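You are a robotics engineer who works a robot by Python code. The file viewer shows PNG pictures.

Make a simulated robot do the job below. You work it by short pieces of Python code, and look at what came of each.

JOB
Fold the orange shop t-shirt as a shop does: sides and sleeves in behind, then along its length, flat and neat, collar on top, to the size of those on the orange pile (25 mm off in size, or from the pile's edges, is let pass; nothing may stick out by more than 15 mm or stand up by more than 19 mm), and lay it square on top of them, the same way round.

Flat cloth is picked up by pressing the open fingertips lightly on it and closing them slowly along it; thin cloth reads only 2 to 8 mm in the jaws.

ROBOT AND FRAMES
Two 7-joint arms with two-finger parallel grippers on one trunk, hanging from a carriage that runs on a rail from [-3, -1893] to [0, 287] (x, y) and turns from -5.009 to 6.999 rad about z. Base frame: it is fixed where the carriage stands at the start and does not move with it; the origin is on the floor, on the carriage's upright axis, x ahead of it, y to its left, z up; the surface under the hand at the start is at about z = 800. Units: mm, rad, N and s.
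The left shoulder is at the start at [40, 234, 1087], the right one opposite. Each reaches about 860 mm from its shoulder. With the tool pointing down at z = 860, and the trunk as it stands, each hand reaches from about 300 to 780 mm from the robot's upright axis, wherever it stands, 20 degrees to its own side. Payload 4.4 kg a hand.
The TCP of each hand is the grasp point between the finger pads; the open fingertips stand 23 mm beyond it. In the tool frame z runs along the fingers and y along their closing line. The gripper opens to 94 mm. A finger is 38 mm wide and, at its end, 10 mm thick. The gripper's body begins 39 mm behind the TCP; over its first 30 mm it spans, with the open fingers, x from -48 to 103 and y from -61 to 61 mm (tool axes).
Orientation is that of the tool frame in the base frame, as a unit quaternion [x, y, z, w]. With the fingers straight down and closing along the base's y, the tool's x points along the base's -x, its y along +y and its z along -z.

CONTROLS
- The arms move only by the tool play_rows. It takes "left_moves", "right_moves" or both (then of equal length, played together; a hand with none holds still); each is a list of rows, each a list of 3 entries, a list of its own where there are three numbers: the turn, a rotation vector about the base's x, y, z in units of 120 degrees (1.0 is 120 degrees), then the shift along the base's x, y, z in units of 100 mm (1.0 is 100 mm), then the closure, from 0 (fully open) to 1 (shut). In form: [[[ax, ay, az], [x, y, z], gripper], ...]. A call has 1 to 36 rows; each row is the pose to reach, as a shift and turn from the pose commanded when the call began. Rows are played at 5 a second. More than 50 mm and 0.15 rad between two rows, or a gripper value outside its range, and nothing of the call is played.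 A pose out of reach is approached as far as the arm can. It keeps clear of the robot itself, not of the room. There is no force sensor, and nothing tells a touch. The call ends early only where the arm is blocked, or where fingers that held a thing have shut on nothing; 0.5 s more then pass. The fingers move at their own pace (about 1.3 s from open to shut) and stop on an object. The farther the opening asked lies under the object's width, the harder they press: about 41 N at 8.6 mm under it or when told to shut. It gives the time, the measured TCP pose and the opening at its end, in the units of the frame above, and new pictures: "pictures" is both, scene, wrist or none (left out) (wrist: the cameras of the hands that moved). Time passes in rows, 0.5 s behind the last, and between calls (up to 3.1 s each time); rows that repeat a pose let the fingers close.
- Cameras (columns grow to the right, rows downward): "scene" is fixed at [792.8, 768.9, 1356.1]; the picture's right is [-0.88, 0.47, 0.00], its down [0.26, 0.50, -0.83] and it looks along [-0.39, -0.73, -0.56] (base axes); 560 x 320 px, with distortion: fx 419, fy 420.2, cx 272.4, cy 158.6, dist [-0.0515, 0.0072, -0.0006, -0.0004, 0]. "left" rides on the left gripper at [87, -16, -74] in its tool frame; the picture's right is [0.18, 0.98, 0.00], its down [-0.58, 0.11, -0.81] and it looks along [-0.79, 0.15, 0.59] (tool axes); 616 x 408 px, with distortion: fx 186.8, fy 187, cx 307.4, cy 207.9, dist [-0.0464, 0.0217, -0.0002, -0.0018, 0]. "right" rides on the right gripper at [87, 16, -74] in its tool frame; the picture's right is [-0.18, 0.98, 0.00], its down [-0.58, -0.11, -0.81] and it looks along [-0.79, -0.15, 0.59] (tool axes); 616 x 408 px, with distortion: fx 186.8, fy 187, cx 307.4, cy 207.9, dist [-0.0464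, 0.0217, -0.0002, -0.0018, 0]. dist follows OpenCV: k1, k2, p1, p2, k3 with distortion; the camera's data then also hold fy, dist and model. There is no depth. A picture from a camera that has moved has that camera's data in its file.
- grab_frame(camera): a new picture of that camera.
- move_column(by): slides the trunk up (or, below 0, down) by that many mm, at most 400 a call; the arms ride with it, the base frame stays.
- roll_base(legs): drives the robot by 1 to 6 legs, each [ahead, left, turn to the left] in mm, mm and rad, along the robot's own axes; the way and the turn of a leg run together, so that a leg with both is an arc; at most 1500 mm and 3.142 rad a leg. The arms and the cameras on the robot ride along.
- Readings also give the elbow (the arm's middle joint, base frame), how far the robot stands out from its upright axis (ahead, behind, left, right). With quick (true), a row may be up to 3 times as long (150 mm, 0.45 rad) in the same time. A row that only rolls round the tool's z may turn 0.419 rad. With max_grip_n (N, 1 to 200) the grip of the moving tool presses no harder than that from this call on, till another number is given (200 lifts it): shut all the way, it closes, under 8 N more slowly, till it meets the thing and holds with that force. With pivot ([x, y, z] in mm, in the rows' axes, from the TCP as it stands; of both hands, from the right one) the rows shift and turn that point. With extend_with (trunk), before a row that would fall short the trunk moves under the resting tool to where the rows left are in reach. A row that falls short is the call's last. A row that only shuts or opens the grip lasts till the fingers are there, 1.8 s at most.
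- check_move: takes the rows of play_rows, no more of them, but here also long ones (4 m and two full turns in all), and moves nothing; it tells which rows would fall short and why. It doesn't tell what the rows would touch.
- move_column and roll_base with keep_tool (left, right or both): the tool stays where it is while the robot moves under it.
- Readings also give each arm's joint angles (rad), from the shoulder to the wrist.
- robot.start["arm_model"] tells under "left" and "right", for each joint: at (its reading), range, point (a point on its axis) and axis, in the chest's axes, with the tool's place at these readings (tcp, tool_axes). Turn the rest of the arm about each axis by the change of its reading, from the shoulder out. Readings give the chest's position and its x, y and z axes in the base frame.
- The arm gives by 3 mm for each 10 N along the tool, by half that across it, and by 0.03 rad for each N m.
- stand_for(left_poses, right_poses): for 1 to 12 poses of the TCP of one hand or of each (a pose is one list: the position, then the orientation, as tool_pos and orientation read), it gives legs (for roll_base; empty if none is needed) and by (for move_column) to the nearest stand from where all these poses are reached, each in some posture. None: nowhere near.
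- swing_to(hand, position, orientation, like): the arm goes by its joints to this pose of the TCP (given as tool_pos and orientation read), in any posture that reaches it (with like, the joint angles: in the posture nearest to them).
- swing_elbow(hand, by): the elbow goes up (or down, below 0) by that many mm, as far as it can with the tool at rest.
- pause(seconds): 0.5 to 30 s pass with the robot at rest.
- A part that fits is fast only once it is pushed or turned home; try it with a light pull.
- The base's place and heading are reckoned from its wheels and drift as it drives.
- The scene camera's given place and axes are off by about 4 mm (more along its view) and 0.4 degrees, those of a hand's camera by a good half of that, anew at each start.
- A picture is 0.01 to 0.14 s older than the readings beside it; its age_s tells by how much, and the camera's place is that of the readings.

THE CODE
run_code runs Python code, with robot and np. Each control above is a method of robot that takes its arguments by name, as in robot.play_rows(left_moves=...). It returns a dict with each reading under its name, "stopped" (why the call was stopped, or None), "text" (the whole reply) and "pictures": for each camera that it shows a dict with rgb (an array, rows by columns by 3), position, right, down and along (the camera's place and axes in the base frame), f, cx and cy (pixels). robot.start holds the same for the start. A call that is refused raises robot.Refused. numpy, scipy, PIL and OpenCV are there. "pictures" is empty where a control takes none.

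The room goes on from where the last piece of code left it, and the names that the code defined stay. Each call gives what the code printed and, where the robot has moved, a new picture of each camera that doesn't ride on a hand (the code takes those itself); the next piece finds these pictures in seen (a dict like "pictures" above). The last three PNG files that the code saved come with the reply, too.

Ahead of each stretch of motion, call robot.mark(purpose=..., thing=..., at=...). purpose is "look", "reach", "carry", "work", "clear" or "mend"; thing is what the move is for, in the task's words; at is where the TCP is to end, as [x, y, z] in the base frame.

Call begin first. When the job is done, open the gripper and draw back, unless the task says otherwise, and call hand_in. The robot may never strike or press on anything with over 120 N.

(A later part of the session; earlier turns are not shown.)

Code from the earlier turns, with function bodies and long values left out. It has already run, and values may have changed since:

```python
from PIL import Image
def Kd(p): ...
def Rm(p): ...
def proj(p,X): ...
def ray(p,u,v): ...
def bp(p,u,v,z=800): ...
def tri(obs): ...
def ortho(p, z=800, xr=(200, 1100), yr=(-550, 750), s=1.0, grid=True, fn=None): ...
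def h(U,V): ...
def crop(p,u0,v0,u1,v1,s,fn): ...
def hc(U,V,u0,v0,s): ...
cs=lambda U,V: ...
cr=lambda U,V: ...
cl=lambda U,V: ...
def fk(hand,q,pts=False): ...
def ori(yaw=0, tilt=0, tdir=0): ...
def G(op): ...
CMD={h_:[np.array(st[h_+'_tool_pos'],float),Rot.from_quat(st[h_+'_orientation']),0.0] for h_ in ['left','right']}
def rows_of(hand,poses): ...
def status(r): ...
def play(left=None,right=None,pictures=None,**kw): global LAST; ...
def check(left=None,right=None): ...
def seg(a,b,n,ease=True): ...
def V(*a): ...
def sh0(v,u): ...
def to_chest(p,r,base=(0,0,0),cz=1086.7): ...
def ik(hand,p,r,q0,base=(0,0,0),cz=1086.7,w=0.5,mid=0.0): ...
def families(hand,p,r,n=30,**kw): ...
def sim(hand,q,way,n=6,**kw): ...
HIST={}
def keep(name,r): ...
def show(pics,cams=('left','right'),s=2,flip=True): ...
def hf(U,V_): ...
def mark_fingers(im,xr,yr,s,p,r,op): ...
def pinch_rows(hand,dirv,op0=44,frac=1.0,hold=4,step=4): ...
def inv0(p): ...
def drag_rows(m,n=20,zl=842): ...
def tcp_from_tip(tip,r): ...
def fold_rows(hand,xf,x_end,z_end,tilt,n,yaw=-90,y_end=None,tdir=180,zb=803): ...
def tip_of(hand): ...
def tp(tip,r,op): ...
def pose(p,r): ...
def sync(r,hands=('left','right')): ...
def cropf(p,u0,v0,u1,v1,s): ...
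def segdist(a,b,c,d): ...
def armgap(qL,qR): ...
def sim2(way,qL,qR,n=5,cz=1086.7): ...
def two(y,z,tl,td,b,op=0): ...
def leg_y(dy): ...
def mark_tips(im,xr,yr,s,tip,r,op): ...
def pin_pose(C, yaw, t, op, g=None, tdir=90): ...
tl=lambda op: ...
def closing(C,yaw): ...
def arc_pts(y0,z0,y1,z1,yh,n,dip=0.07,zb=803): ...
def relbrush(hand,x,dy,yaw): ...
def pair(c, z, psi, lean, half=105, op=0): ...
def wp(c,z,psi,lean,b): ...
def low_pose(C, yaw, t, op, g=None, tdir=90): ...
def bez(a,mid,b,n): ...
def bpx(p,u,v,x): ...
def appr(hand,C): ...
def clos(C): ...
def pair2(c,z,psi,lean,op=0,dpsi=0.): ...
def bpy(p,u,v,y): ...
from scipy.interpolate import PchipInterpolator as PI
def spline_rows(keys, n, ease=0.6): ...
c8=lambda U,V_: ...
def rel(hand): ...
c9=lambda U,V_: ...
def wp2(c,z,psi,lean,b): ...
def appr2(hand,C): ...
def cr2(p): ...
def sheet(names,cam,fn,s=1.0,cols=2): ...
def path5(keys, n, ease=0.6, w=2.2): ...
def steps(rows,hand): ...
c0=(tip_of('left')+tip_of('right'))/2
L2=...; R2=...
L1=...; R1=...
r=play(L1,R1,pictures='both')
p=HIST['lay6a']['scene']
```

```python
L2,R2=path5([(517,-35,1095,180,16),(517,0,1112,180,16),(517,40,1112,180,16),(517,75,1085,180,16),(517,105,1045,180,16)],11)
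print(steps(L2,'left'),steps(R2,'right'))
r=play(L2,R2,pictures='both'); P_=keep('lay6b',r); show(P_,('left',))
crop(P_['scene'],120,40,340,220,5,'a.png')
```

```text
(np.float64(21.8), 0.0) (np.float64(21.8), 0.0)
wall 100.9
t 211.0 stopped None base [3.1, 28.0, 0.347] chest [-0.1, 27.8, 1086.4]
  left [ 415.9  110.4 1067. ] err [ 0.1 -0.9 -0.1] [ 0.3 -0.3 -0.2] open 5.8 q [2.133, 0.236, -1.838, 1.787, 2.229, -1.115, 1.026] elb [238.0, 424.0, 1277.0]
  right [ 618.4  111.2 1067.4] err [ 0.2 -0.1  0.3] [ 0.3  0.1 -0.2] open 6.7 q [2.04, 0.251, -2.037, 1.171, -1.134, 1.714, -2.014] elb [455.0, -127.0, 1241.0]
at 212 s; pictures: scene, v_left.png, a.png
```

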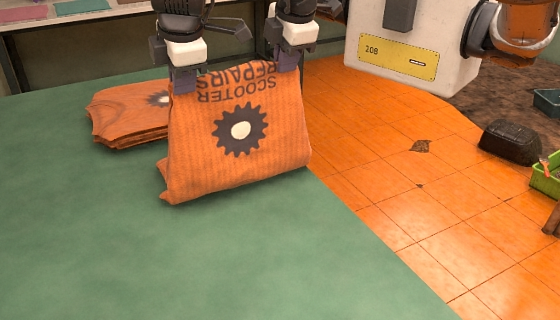

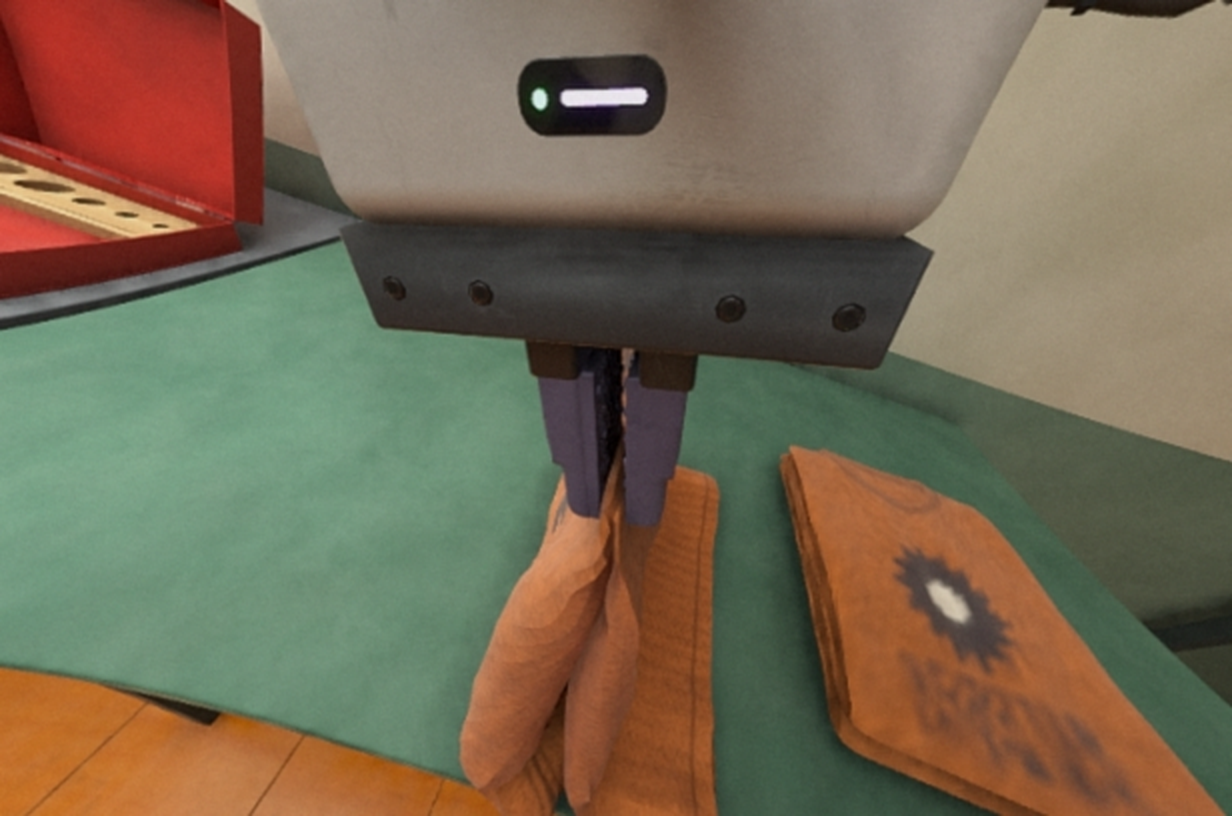

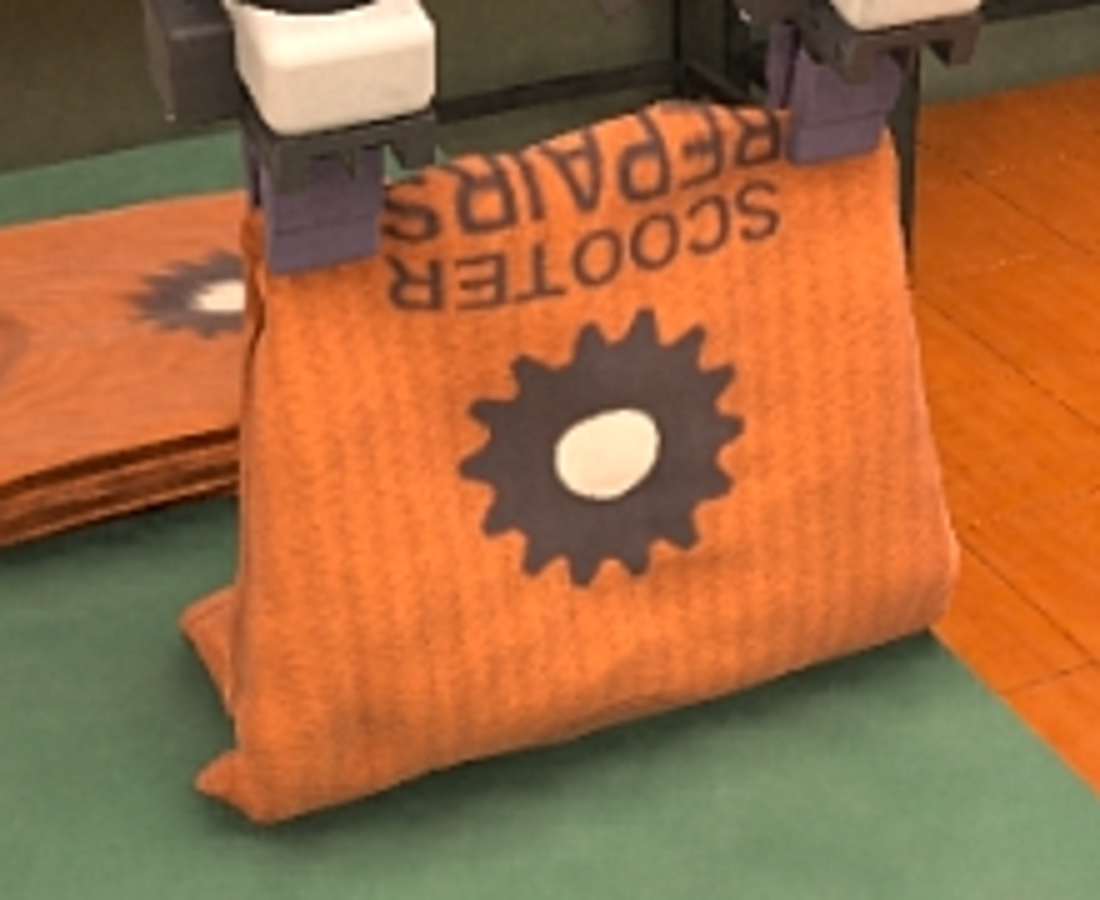

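```python
p=P_['scene']
for U,V_,z in [(182,622,812),(195,783,806),(265,822,806),(935,630,815)]:
    print(bp(p,*hc(U,V_,120,40,5),z).round(0))
p=P_['left']
for U,V_,z in [(716,485,812),(714,700,812),(716,810,812),(680,467,812)]:
    print(bp(p,*hf(U,V_),z).round(0))
L3,R3=path5([(517,105,1045,180,16),(517,175,965,180,14),(517,240,890,180,8),(517,295,835,180,0)],12)
check(L3,R3)
```

```text
[664. -46. 812.]
[688.  63. 806.]
[670. 101. 806.]
[366. 123. 815.]
[660. -48. 812.]
[434. -40. 812.]
[375. -39. 812.]
[670.   0. 812.]
every row is in reach
at 212 s; pictures: scene
```

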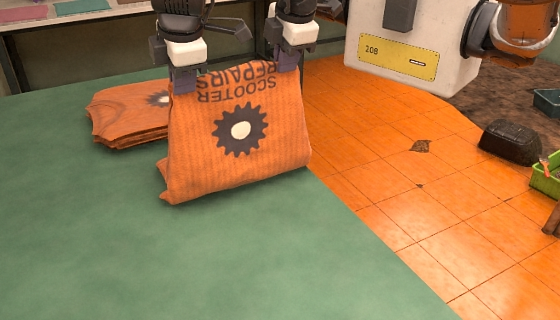

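```python
robot.mark(purpose='mend',thing='orange t-shirt, laid on the table hem half up',at=[517,280,853])
La,Ra=path5([(520,105,1045,180,16),(520,45,1112,180,16),(520,-15,1158,180,15),(520,-82,1160,180,14)],12)
Lb,Rb=path5([(520,-82,1160,180,14),(520,-80,1134,180,14),(520,-60,1125,180,14),(520,-30,1120,180,15),(520,5,1090,180,16),(520,40,1050,180,16)],14)
print(steps(La+Lb,'left'),steps(Ra+Rb,'right'))
r=play(La+Lb,Ra+Rb,pictures='both'); P_=keep('lay6c',r); show(P_,('left',))
crop(P_['scene'],110,30,330,210,5,'a.png')
```

```text
(np.float64(26.8), 0.011) (np.float64(26.8), 0.011)
wall 233.0
t 217.5 stopped None base [3.1, 28.0, 0.347] chest [-0.1, 27.8, 1087.7]
  left [ 418.8   46.2 1071.5] err [ 0.  -0.1 -0.6] [ 0.1  0.1 -0.2] open 6.0 q [2.138, 0.082, -1.808, 1.696, 2.255, -1.1, 1.091] elb [260.0, 371.0, 1283.0]
  right [ 621.6   46.3 1071.7] err [ 0.4 -0.  -0.4] [0.3 0.1 0. ] open 6.7 q [2.087, 0.415, -2.054, 1.335, -1.169, 1.702, -2.025] elb [456.0, -191.0, 1250.0]
at 218 s; pictures: scene, v_left.png, a.png
```

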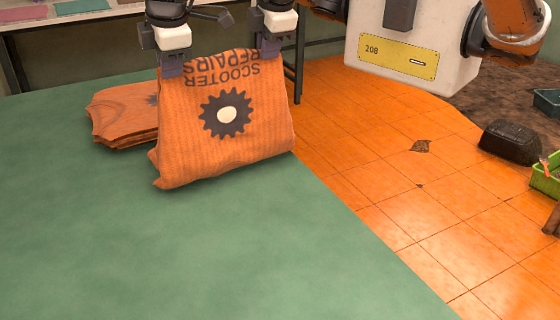

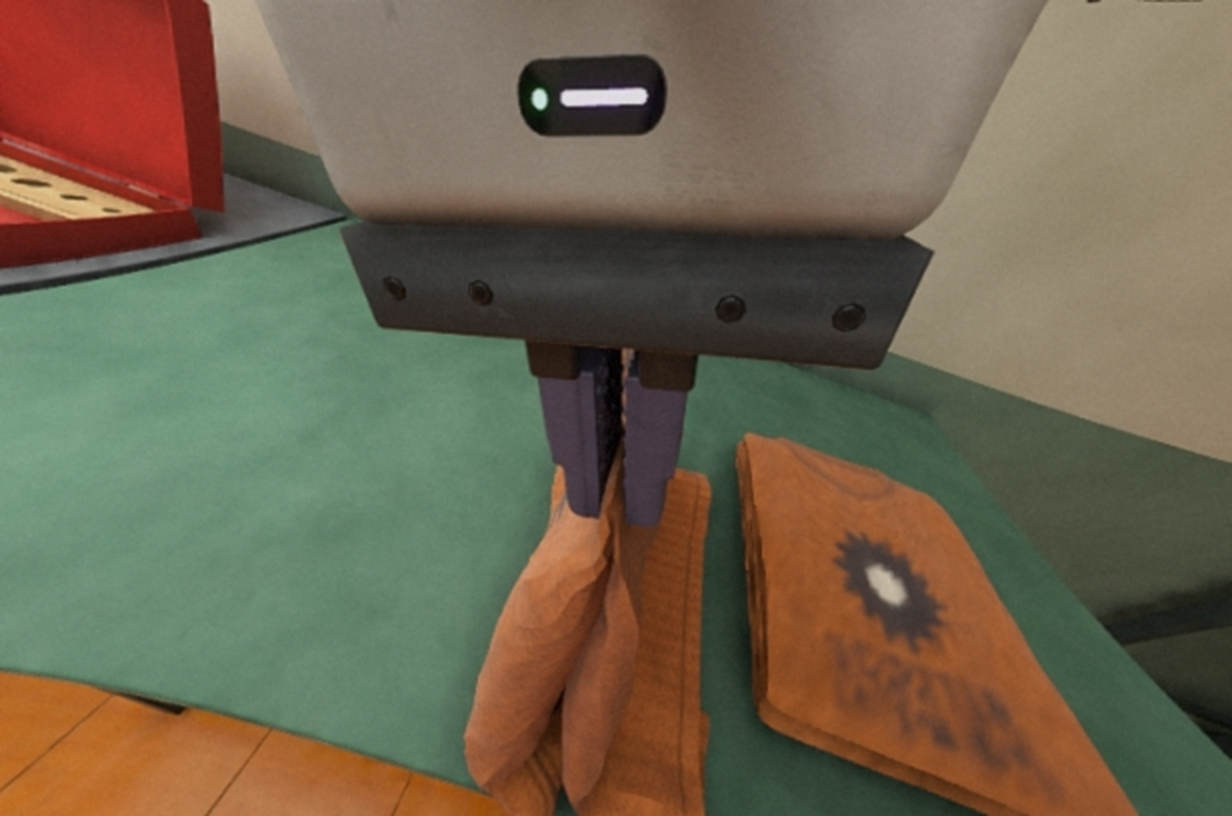

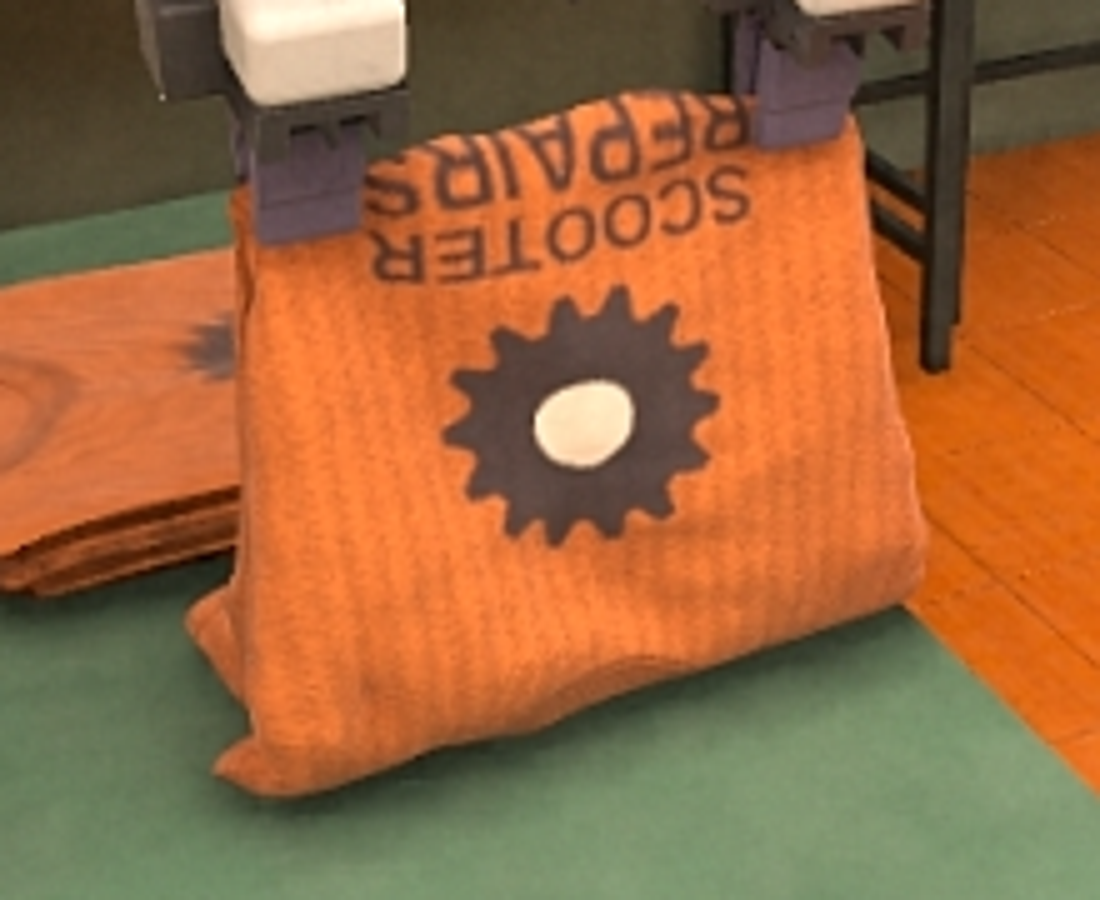

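```python
p=P_['scene']
for U,V_,z in [(187,622,812),(213,768,806),(280,797,806),(905,605,815)]:
    print(bp(p,*hc(U,V_,110,30,5),z).round(0))
L3,R3=path5([(520,40,1050,180,16),(519,115,975,180,14),(518,195,900,180,10),(517,255,852,180,5),(517,296,830,180,0)],15)
check(L3,R3)
r=play(L3,R3,pictures='both'); P_=keep('lay6d',r); show(P_,('scene','left','right'))
```

```text
[672. -97. 812.]
[689.  13. 806.]
[669.  46. 806.]
[367.  52. 815.]
every row is in reach
wall 207.6
t 222.4 stopped None base [3.1, 28.0, 0.347] chest [0.0, 27.6, 1086.5]
  left [415.9 295.3 852.4] err [ 0.1 -0.7 -0.6] [-0.   0.  -0.2] open 5.8 q [1.883, 0.452, -2.192, 1.883, 1.717, -1.037, 0.955] elb [227.0, 508.0, 1176.0]
  right [618.3 295.3 853.5] err [ 0.1 -0.7  0.5] [-0.3 -0.2  0.1] open 6.5 q [1.56, -0.204, -1.988, 0.492, -1.211, 1.372, -2.138] elb [421.0, 41.0, 1070.0]
at 223 s; pictures: scene, v_scene.png, v_left.png, v_right.png
```

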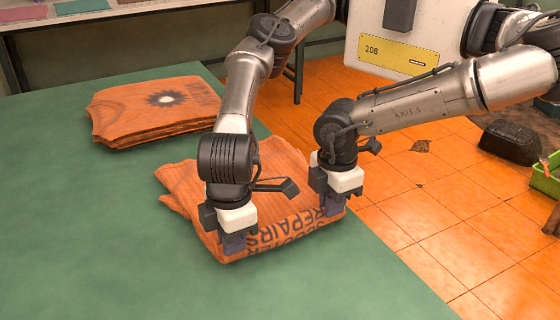

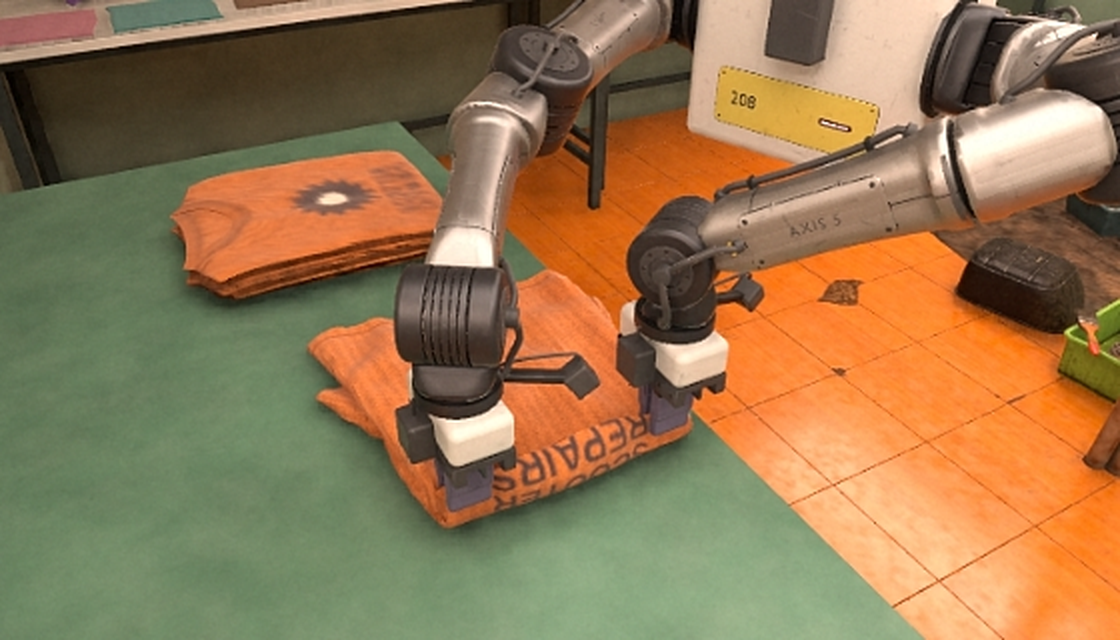

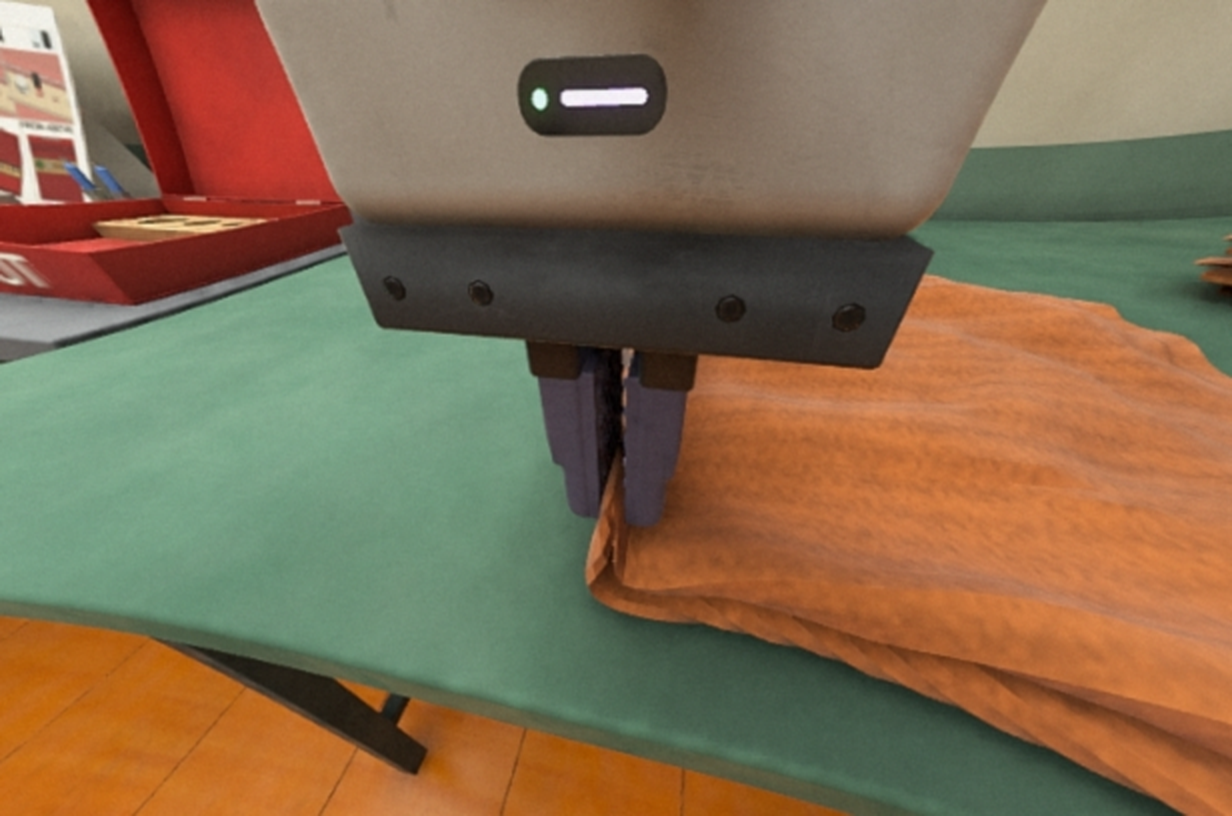

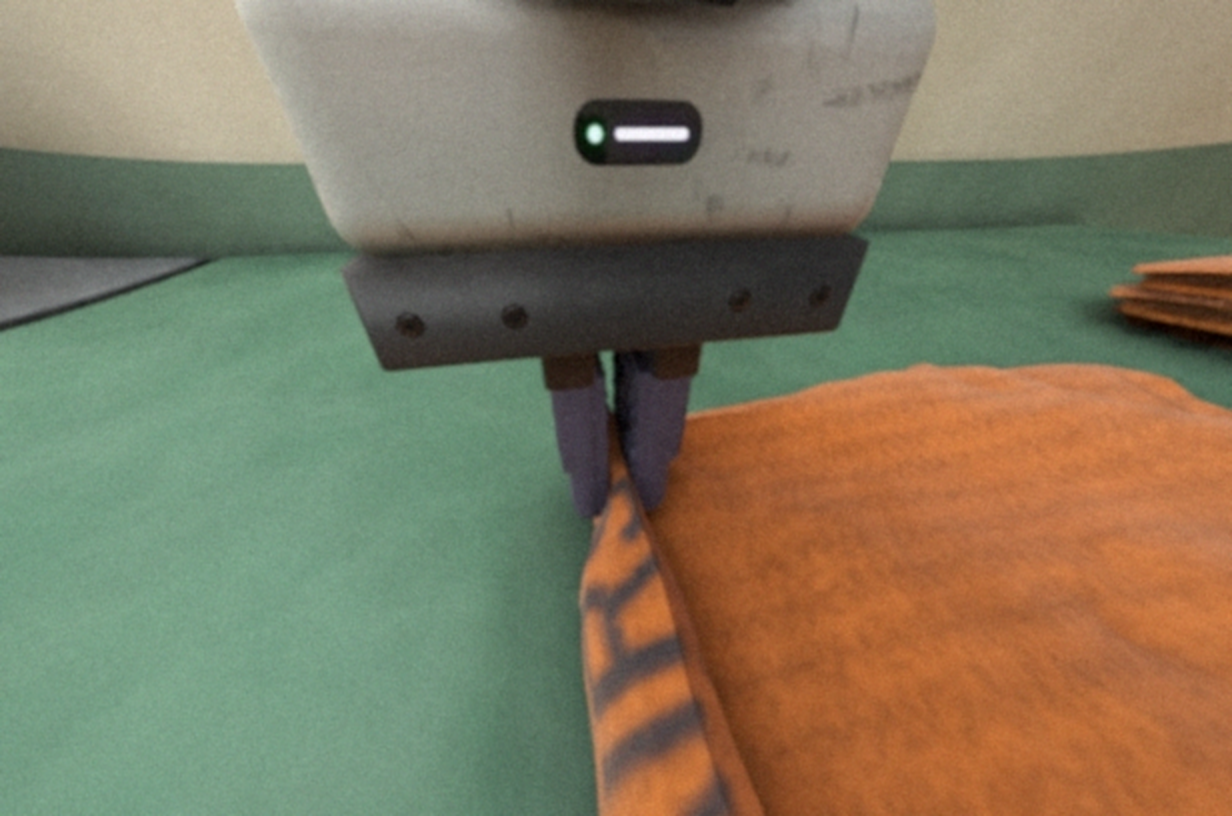

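```python
p=P_['scene']
for U,V_,z in [(308,347,812),(317,399,806),(548,270,815),(598,298,808)]:
    print(bp(p,*h(U,V_),z).round(0))
robot.mark(purpose='mend',thing='hem corners of the orange t-shirt',at=[410,-30,900])
def relgo(hand,tgt,r,op,n=14,up=70,op1=26):
    p,q,g=CMD[hand]
    a=[(p,q,G(op1)),(p,q,G(op1))]
    b=tp(tgt,r,op)
    a+=seg(a[-1],(p+V(0,0,25),q,G(op1+6)),3,False)
    a+=bez(a[-1],p+V(0,0,up+45),b,n)
    return a
L=relgo('left',V(408,-25,872),ori(0),52); Rr=relgo('right',V(632,-30,872),ori(0),52)
print(steps(L,'left'),steps(Rr,'right')); check(L,Rr)
```

```text
[678. -13. 812.]
[691.  72. 806.]
[368. -31. 815.]
[340.  45. 808.]
(np.float64(39.2), 0.0) (np.float64(39.8), 0.0)
every row is in reach
at 224 s; pictures: scene
```

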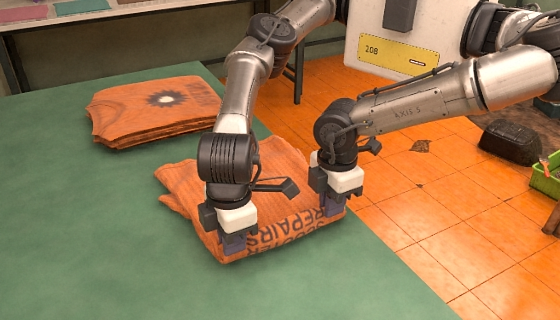

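```python
robot.mark(purpose='mend',thing='hem corners of the orange t-shirt',at=[406,-18,893])
L=relgo('left',V(406,-18,870),ori(0),52); Rr=relgo('right',V(636,-12,870),ori(0),52)
r=play(L,Rr,pictures='both'); P_=keep('pre7',r); show(P_,('scene','left','right'))
```

```text
wall 144.1
t 229.9 stopped None base [3.1, 28.0, 0.347] chest [-0.1, 27.6, 1086.8]
  left [405.9 -19.5 892.2] err [-0.1 -1.5 -0.8] [-0.1  0.1  0. ] open 51.4 q [1.894, -0.243, -1.957, 1.618, 1.899, -1.114, 1.375] elb [320.0, 266.0, 1189.0]
  right [635.5 -12.9 893.4] err [-0.5 -0.9  0.4] [-0.  -0.2 -0.1] open 51.6 q [1.852, 0.675, -2.103, 1.548, -1.335, 1.229, -2.019] elb [473.0, -278.0, 1157.0]
at 230 s; pictures: scene, v_scene.png, v_left.png, v_right.png
```

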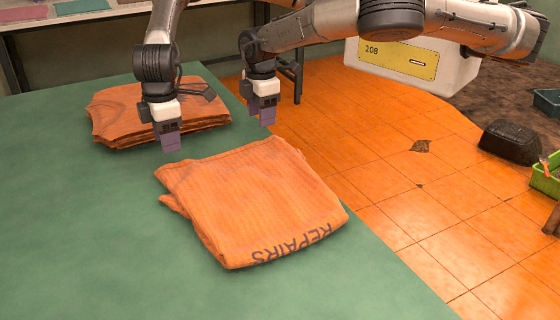

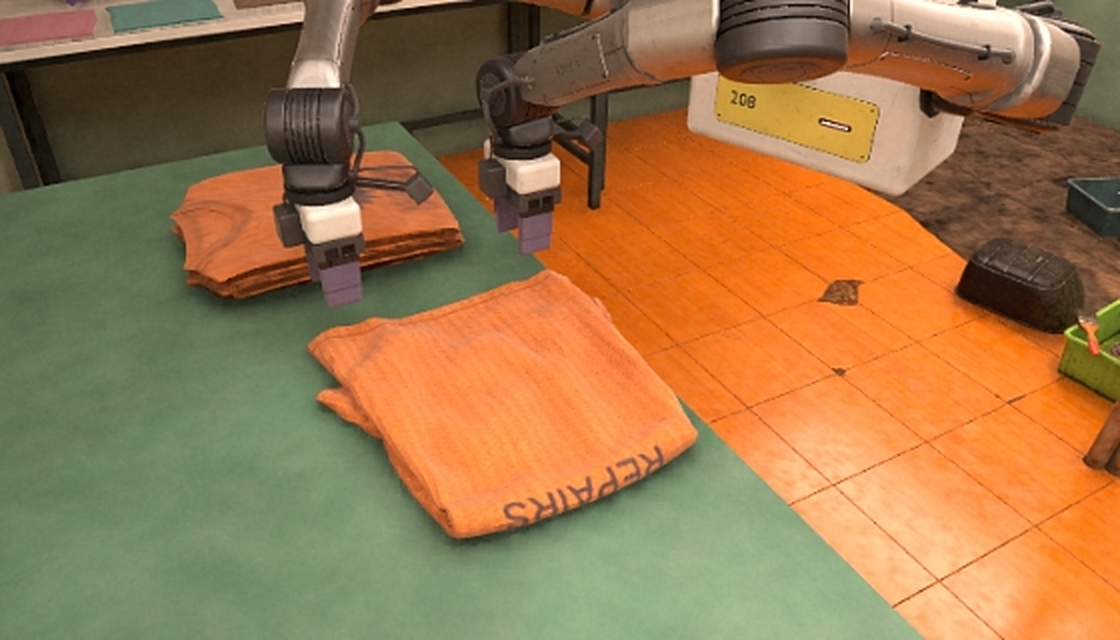

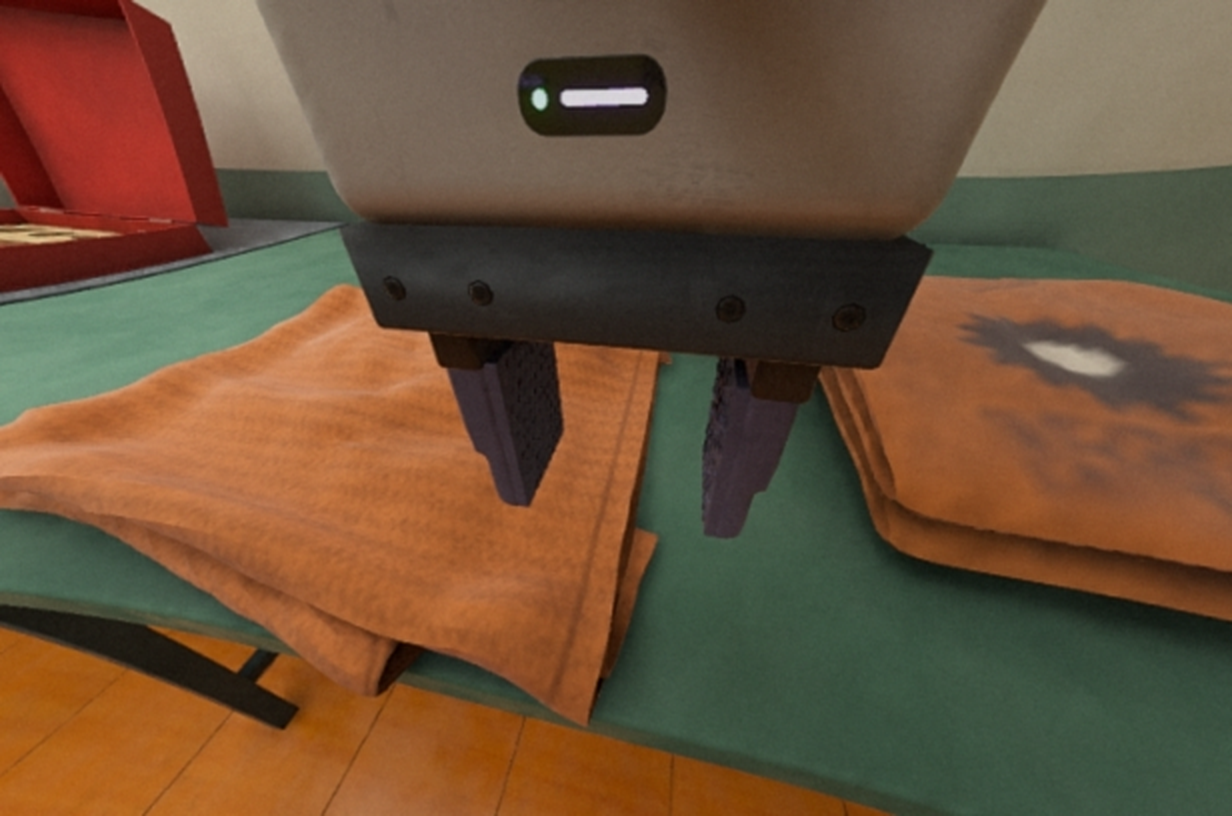

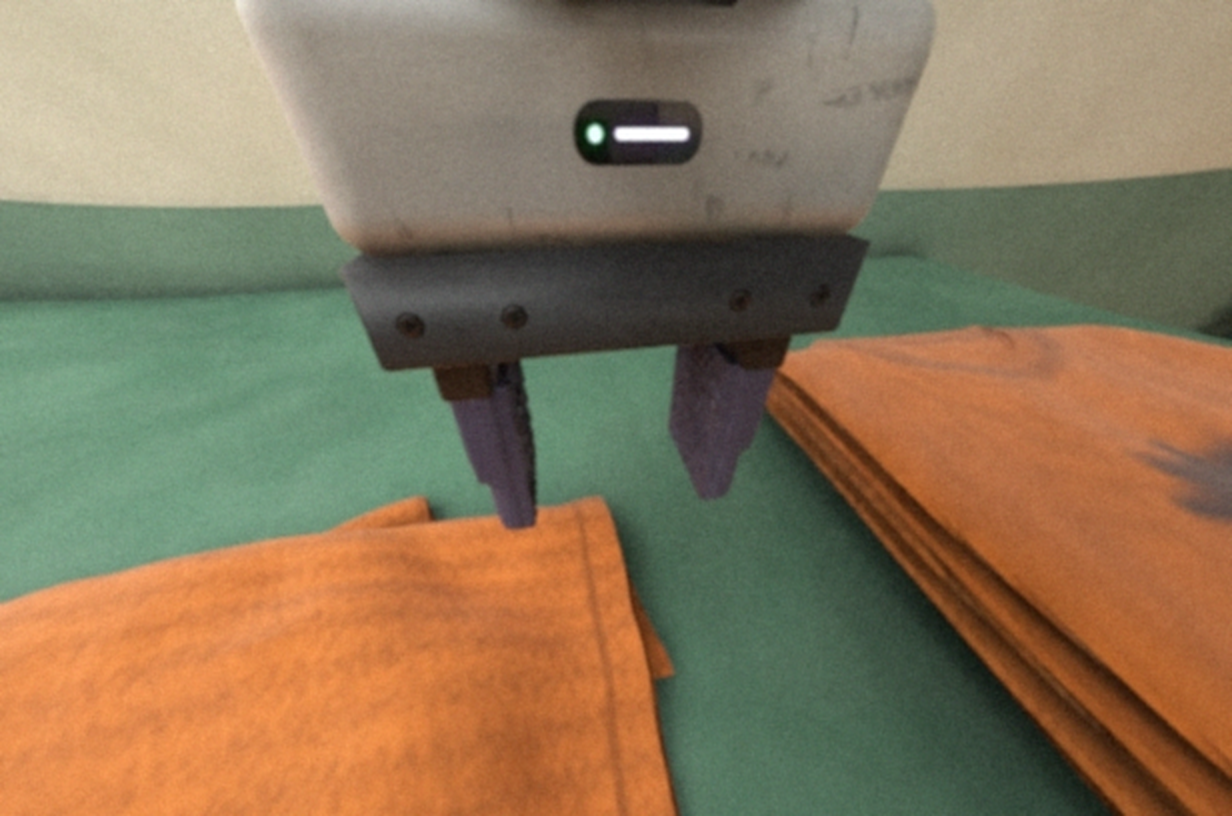

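```python
xr=(300,760);yr=(-160,380);s=1.6
a=ortho(P_['left'],812,xr,yr,s); b=ortho(P_['right'],812,xr,yr,s); c=ortho(P_['scene'],812,xr,yr,s)
for im in (a,b,c):
    for hd in ('left','right'): mark_fingers(im,xr,yr,s,CMD[hd][0],CMD[hd][1],52)
Image.fromarray(np.hstack([a,b])).save('a.png'); Image.fromarray(c).save('b.png')
```

```text
at 230 s; pictures: a.png, b.png
```

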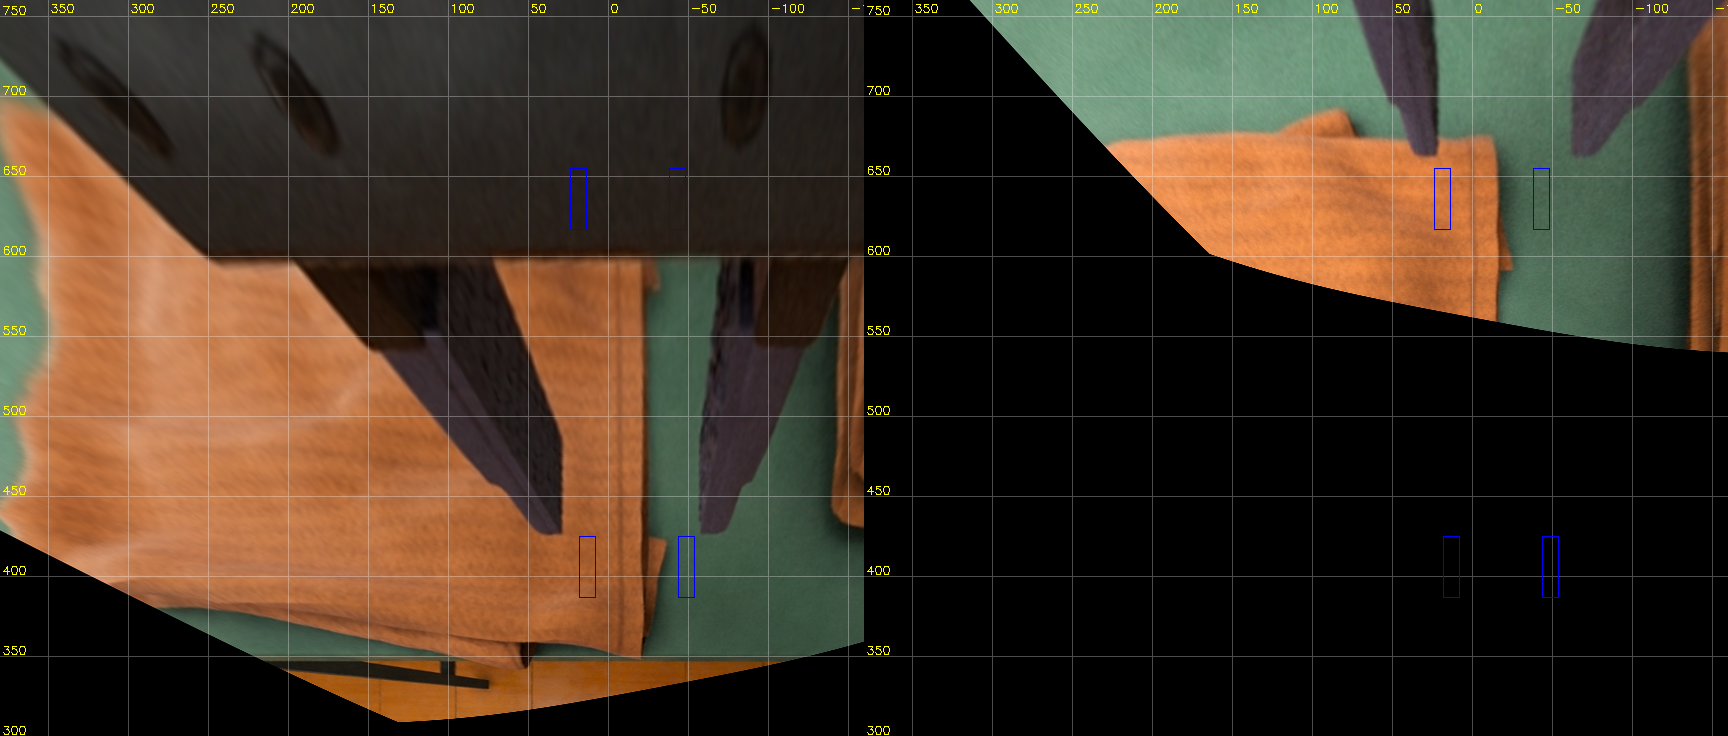

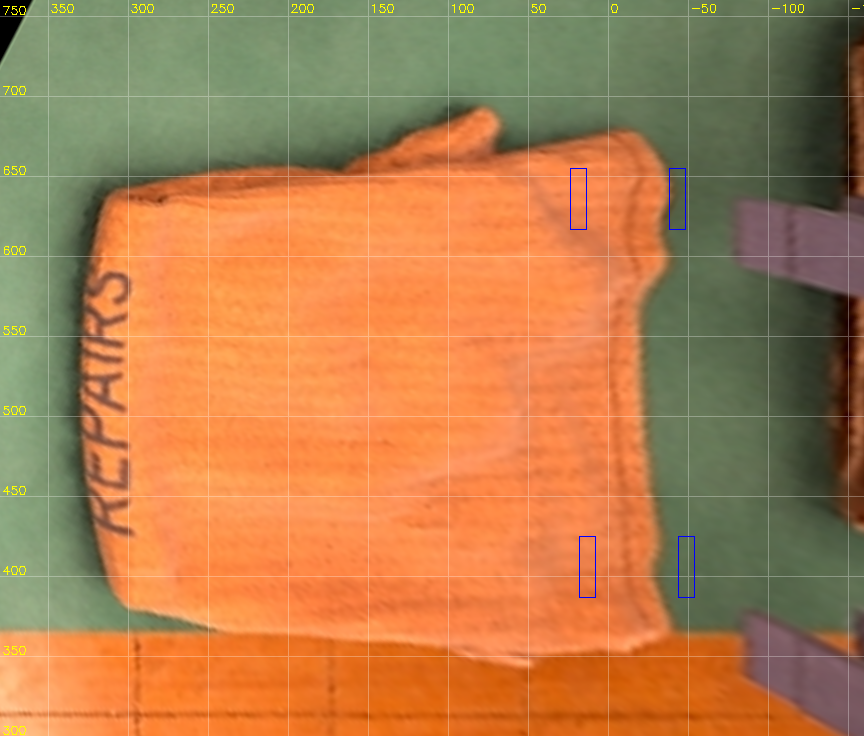

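```python
def hem_pinch(hand,C,yaw,tdir,op0=56,n=7,hover=14):
    a=seg(CMD[hand],pin_pose(np.array(C)+V(0,0,hover),yaw,tl(op0),op0,tdir=tdir),n)
    a+=seg(a[-1],pin_pose(C,yaw,tl(op0),op0,tdir=tdir),3,False)
    for op in range(op0-4,19,-4): a.append(pin_pose(C,yaw,tl(op),op,tdir=tdir))
    for op in (12,6,5,5): a.append(pin_pose(C,yaw,12,op,1.0,tdir=tdir))
    return a
robot.mark(purpose='mend',thing='hem corners of the orange t-shirt',at=[396,5,827])
L=hem_pinch('left',V(396,11,804.5),0,90); Rr=hem_pinch('right',V(643,13,804.5),0,90)
print(steps(L,'left'),steps(Rr,'right')); rr=check(L,Rr)
if 'every row' in rr['text']:
    r=play(L,Rr,pictures='both'); P_=keep('pinch7',r); show(P_,('scene','left','right'))
```

```text
(np.float64(9.8), 0.02) (np.float64(9.8), 0.02)
every row is in reach
wall 204.5
t 235.4 stopped None base [3.1, 28.0, 0.347] chest [0.1, 27.8, 1087.5]
  left [397.1   3.1 827. ] err [ 1.1 -0.7  0.5] [0.1 0.1 0. ] open 4.1 q [1.698, -0.272, -1.977, 1.585, 1.677, -1.34, 1.463] elb [333.0, 260.0, 1120.0]
  right [643.3   5.1 827. ] err [ 0.3 -0.7  0.5] [-0.1  0.1 -0.1] open 5.0 q [1.691, 0.695, -2.063, 1.494, -1.323, 0.986, -2.1] elb [478.0, -281.0, 1109.0]
at 236 s; pictures: scene, v_scene.png, v_left.png, v_right.png
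```

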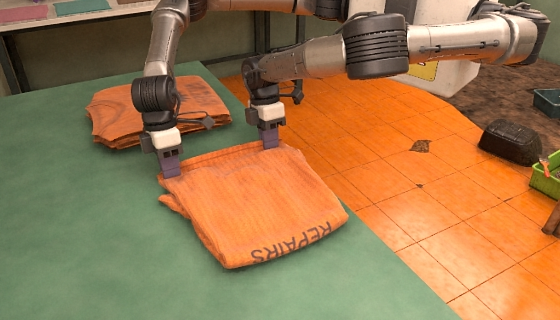

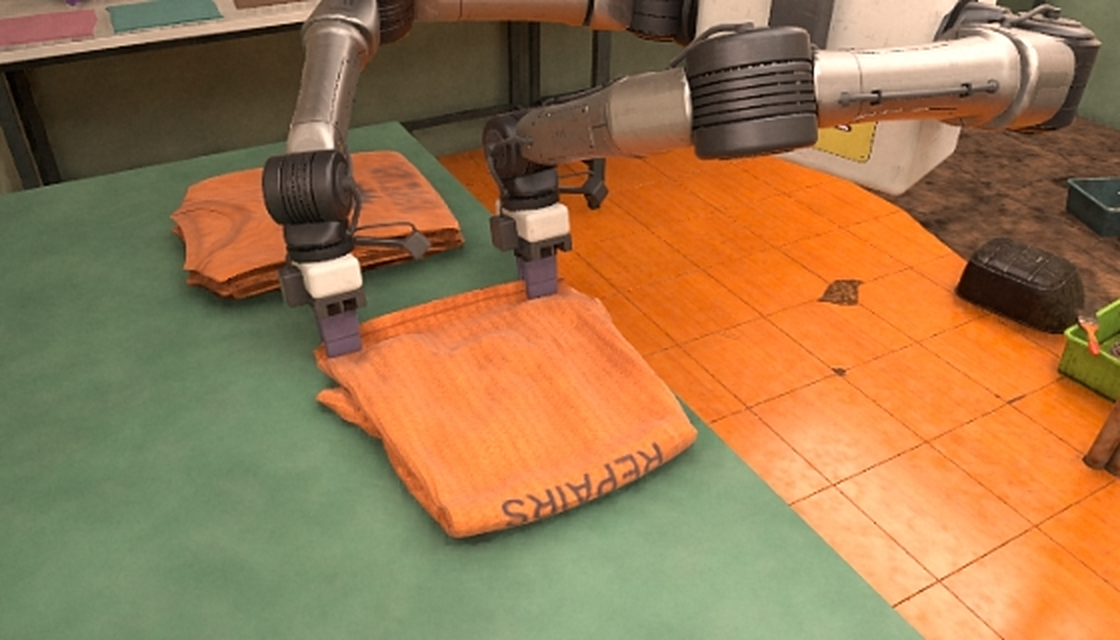

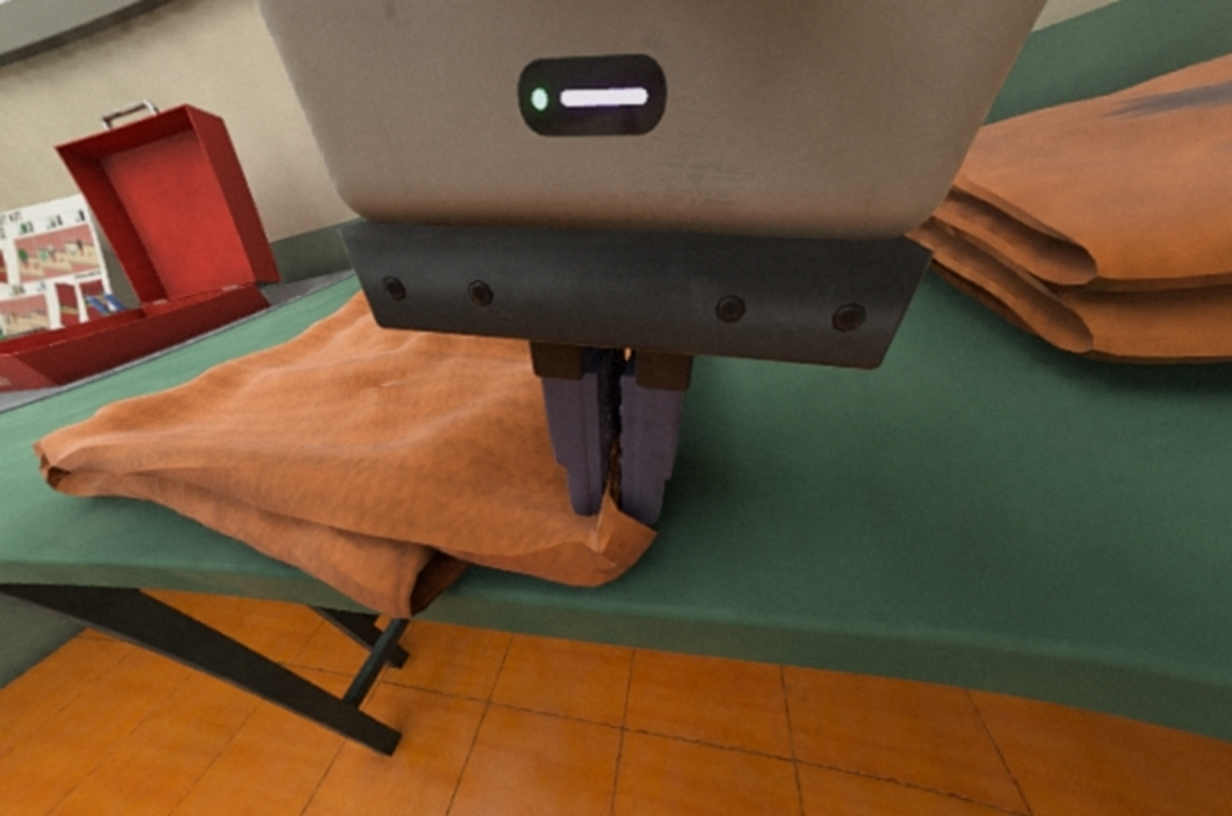

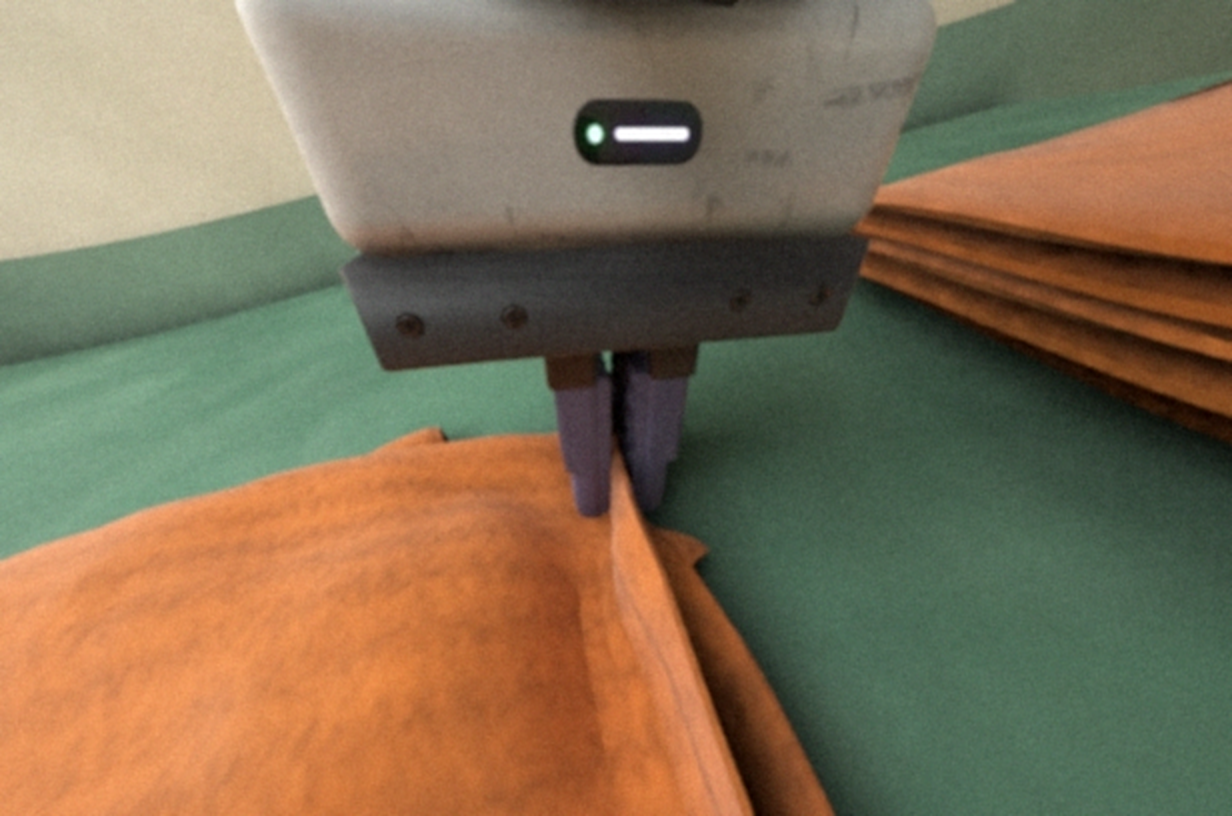

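```python
p=P_['right']
for U,V_ in [(708,551),(660,530),(695,572),(830,812),(752,812)]:
    print(bp(p,*hf(U,V_),803).round(0))
print(tip_of('left'),tip_of('right'))
robot.mark(purpose='mend',thing='hem of the orange t-shirt, opened out again',at=[396,655,850])
XL,XR=397,642
def hem_rows(keys,n,ease=0.6,xs=None):
    # keys: y,z,lean (lean>0: fingers toward -y)
    K=np.array(keys,float); d=np.concatenate([[0],np.cumsum(np.linalg.norm(np.diff(K[:,:2],axis=0),axis=1))]); f=PI(d/d[-1],K); Lr=[];Rr=[]
    for i in range(1,n+1):
        s=i/n; s=(1-ease)*s+ease*(3*s*s-2*s**3); y,z,l=f(s); r=ori(0,l,-90)
        Lr.append(tp(V(XL,y,z),r,0)); Rr.append(tp(V(XR,y,z),r,0))
    return Lr,Rr
L,Rr=hem_rows([(9.5,804,-12),(18,845,-8),(55,895,-3),(100,925,0)],9)
print(steps(L,'left'),steps(Rr,'right'))
r=play(L,Rr,pictures='both'); P_=keep('lift7',r); show(P_,('scene','left','right'))
```

```text
[609.  -9. 803.]
[619.   2. 803.]
[604.  -4. 803.]
[558. -11. 803.]
[561.   2. 803.]
[396.           8.554631   803.98022077] [643.          10.554631   803.98022077]
(np.float64(24.2), 0.033) (np.float64(24.2), 0.033)
wall 98.6
t 238.0 stopped None base [3.1, 28.0, 0.347] chest [-0.2, 27.8, 1085.8]
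  left [397.   99.2 947.5] err [ 0.  -0.8 -0.5] [ 0.1 -0.3  0. ] open 4.1 q [1.843, 0.127, -1.782, 1.869, 1.78, -1.33, 1.342] elb [294.0, 401.0, 1181.0]
  right [641.8  99.1 947.2] err [-0.2 -0.9 -0.8] [ 0.  -0.  -0.2] open 4.8 q [1.866, 0.408, -2.026, 1.307, -1.213, 1.332, -2.0] elb [482.0, -178.0, 1176.0]
at 238 s; pictures: scene, v_scene.png, v_left.png, v_right.png
```

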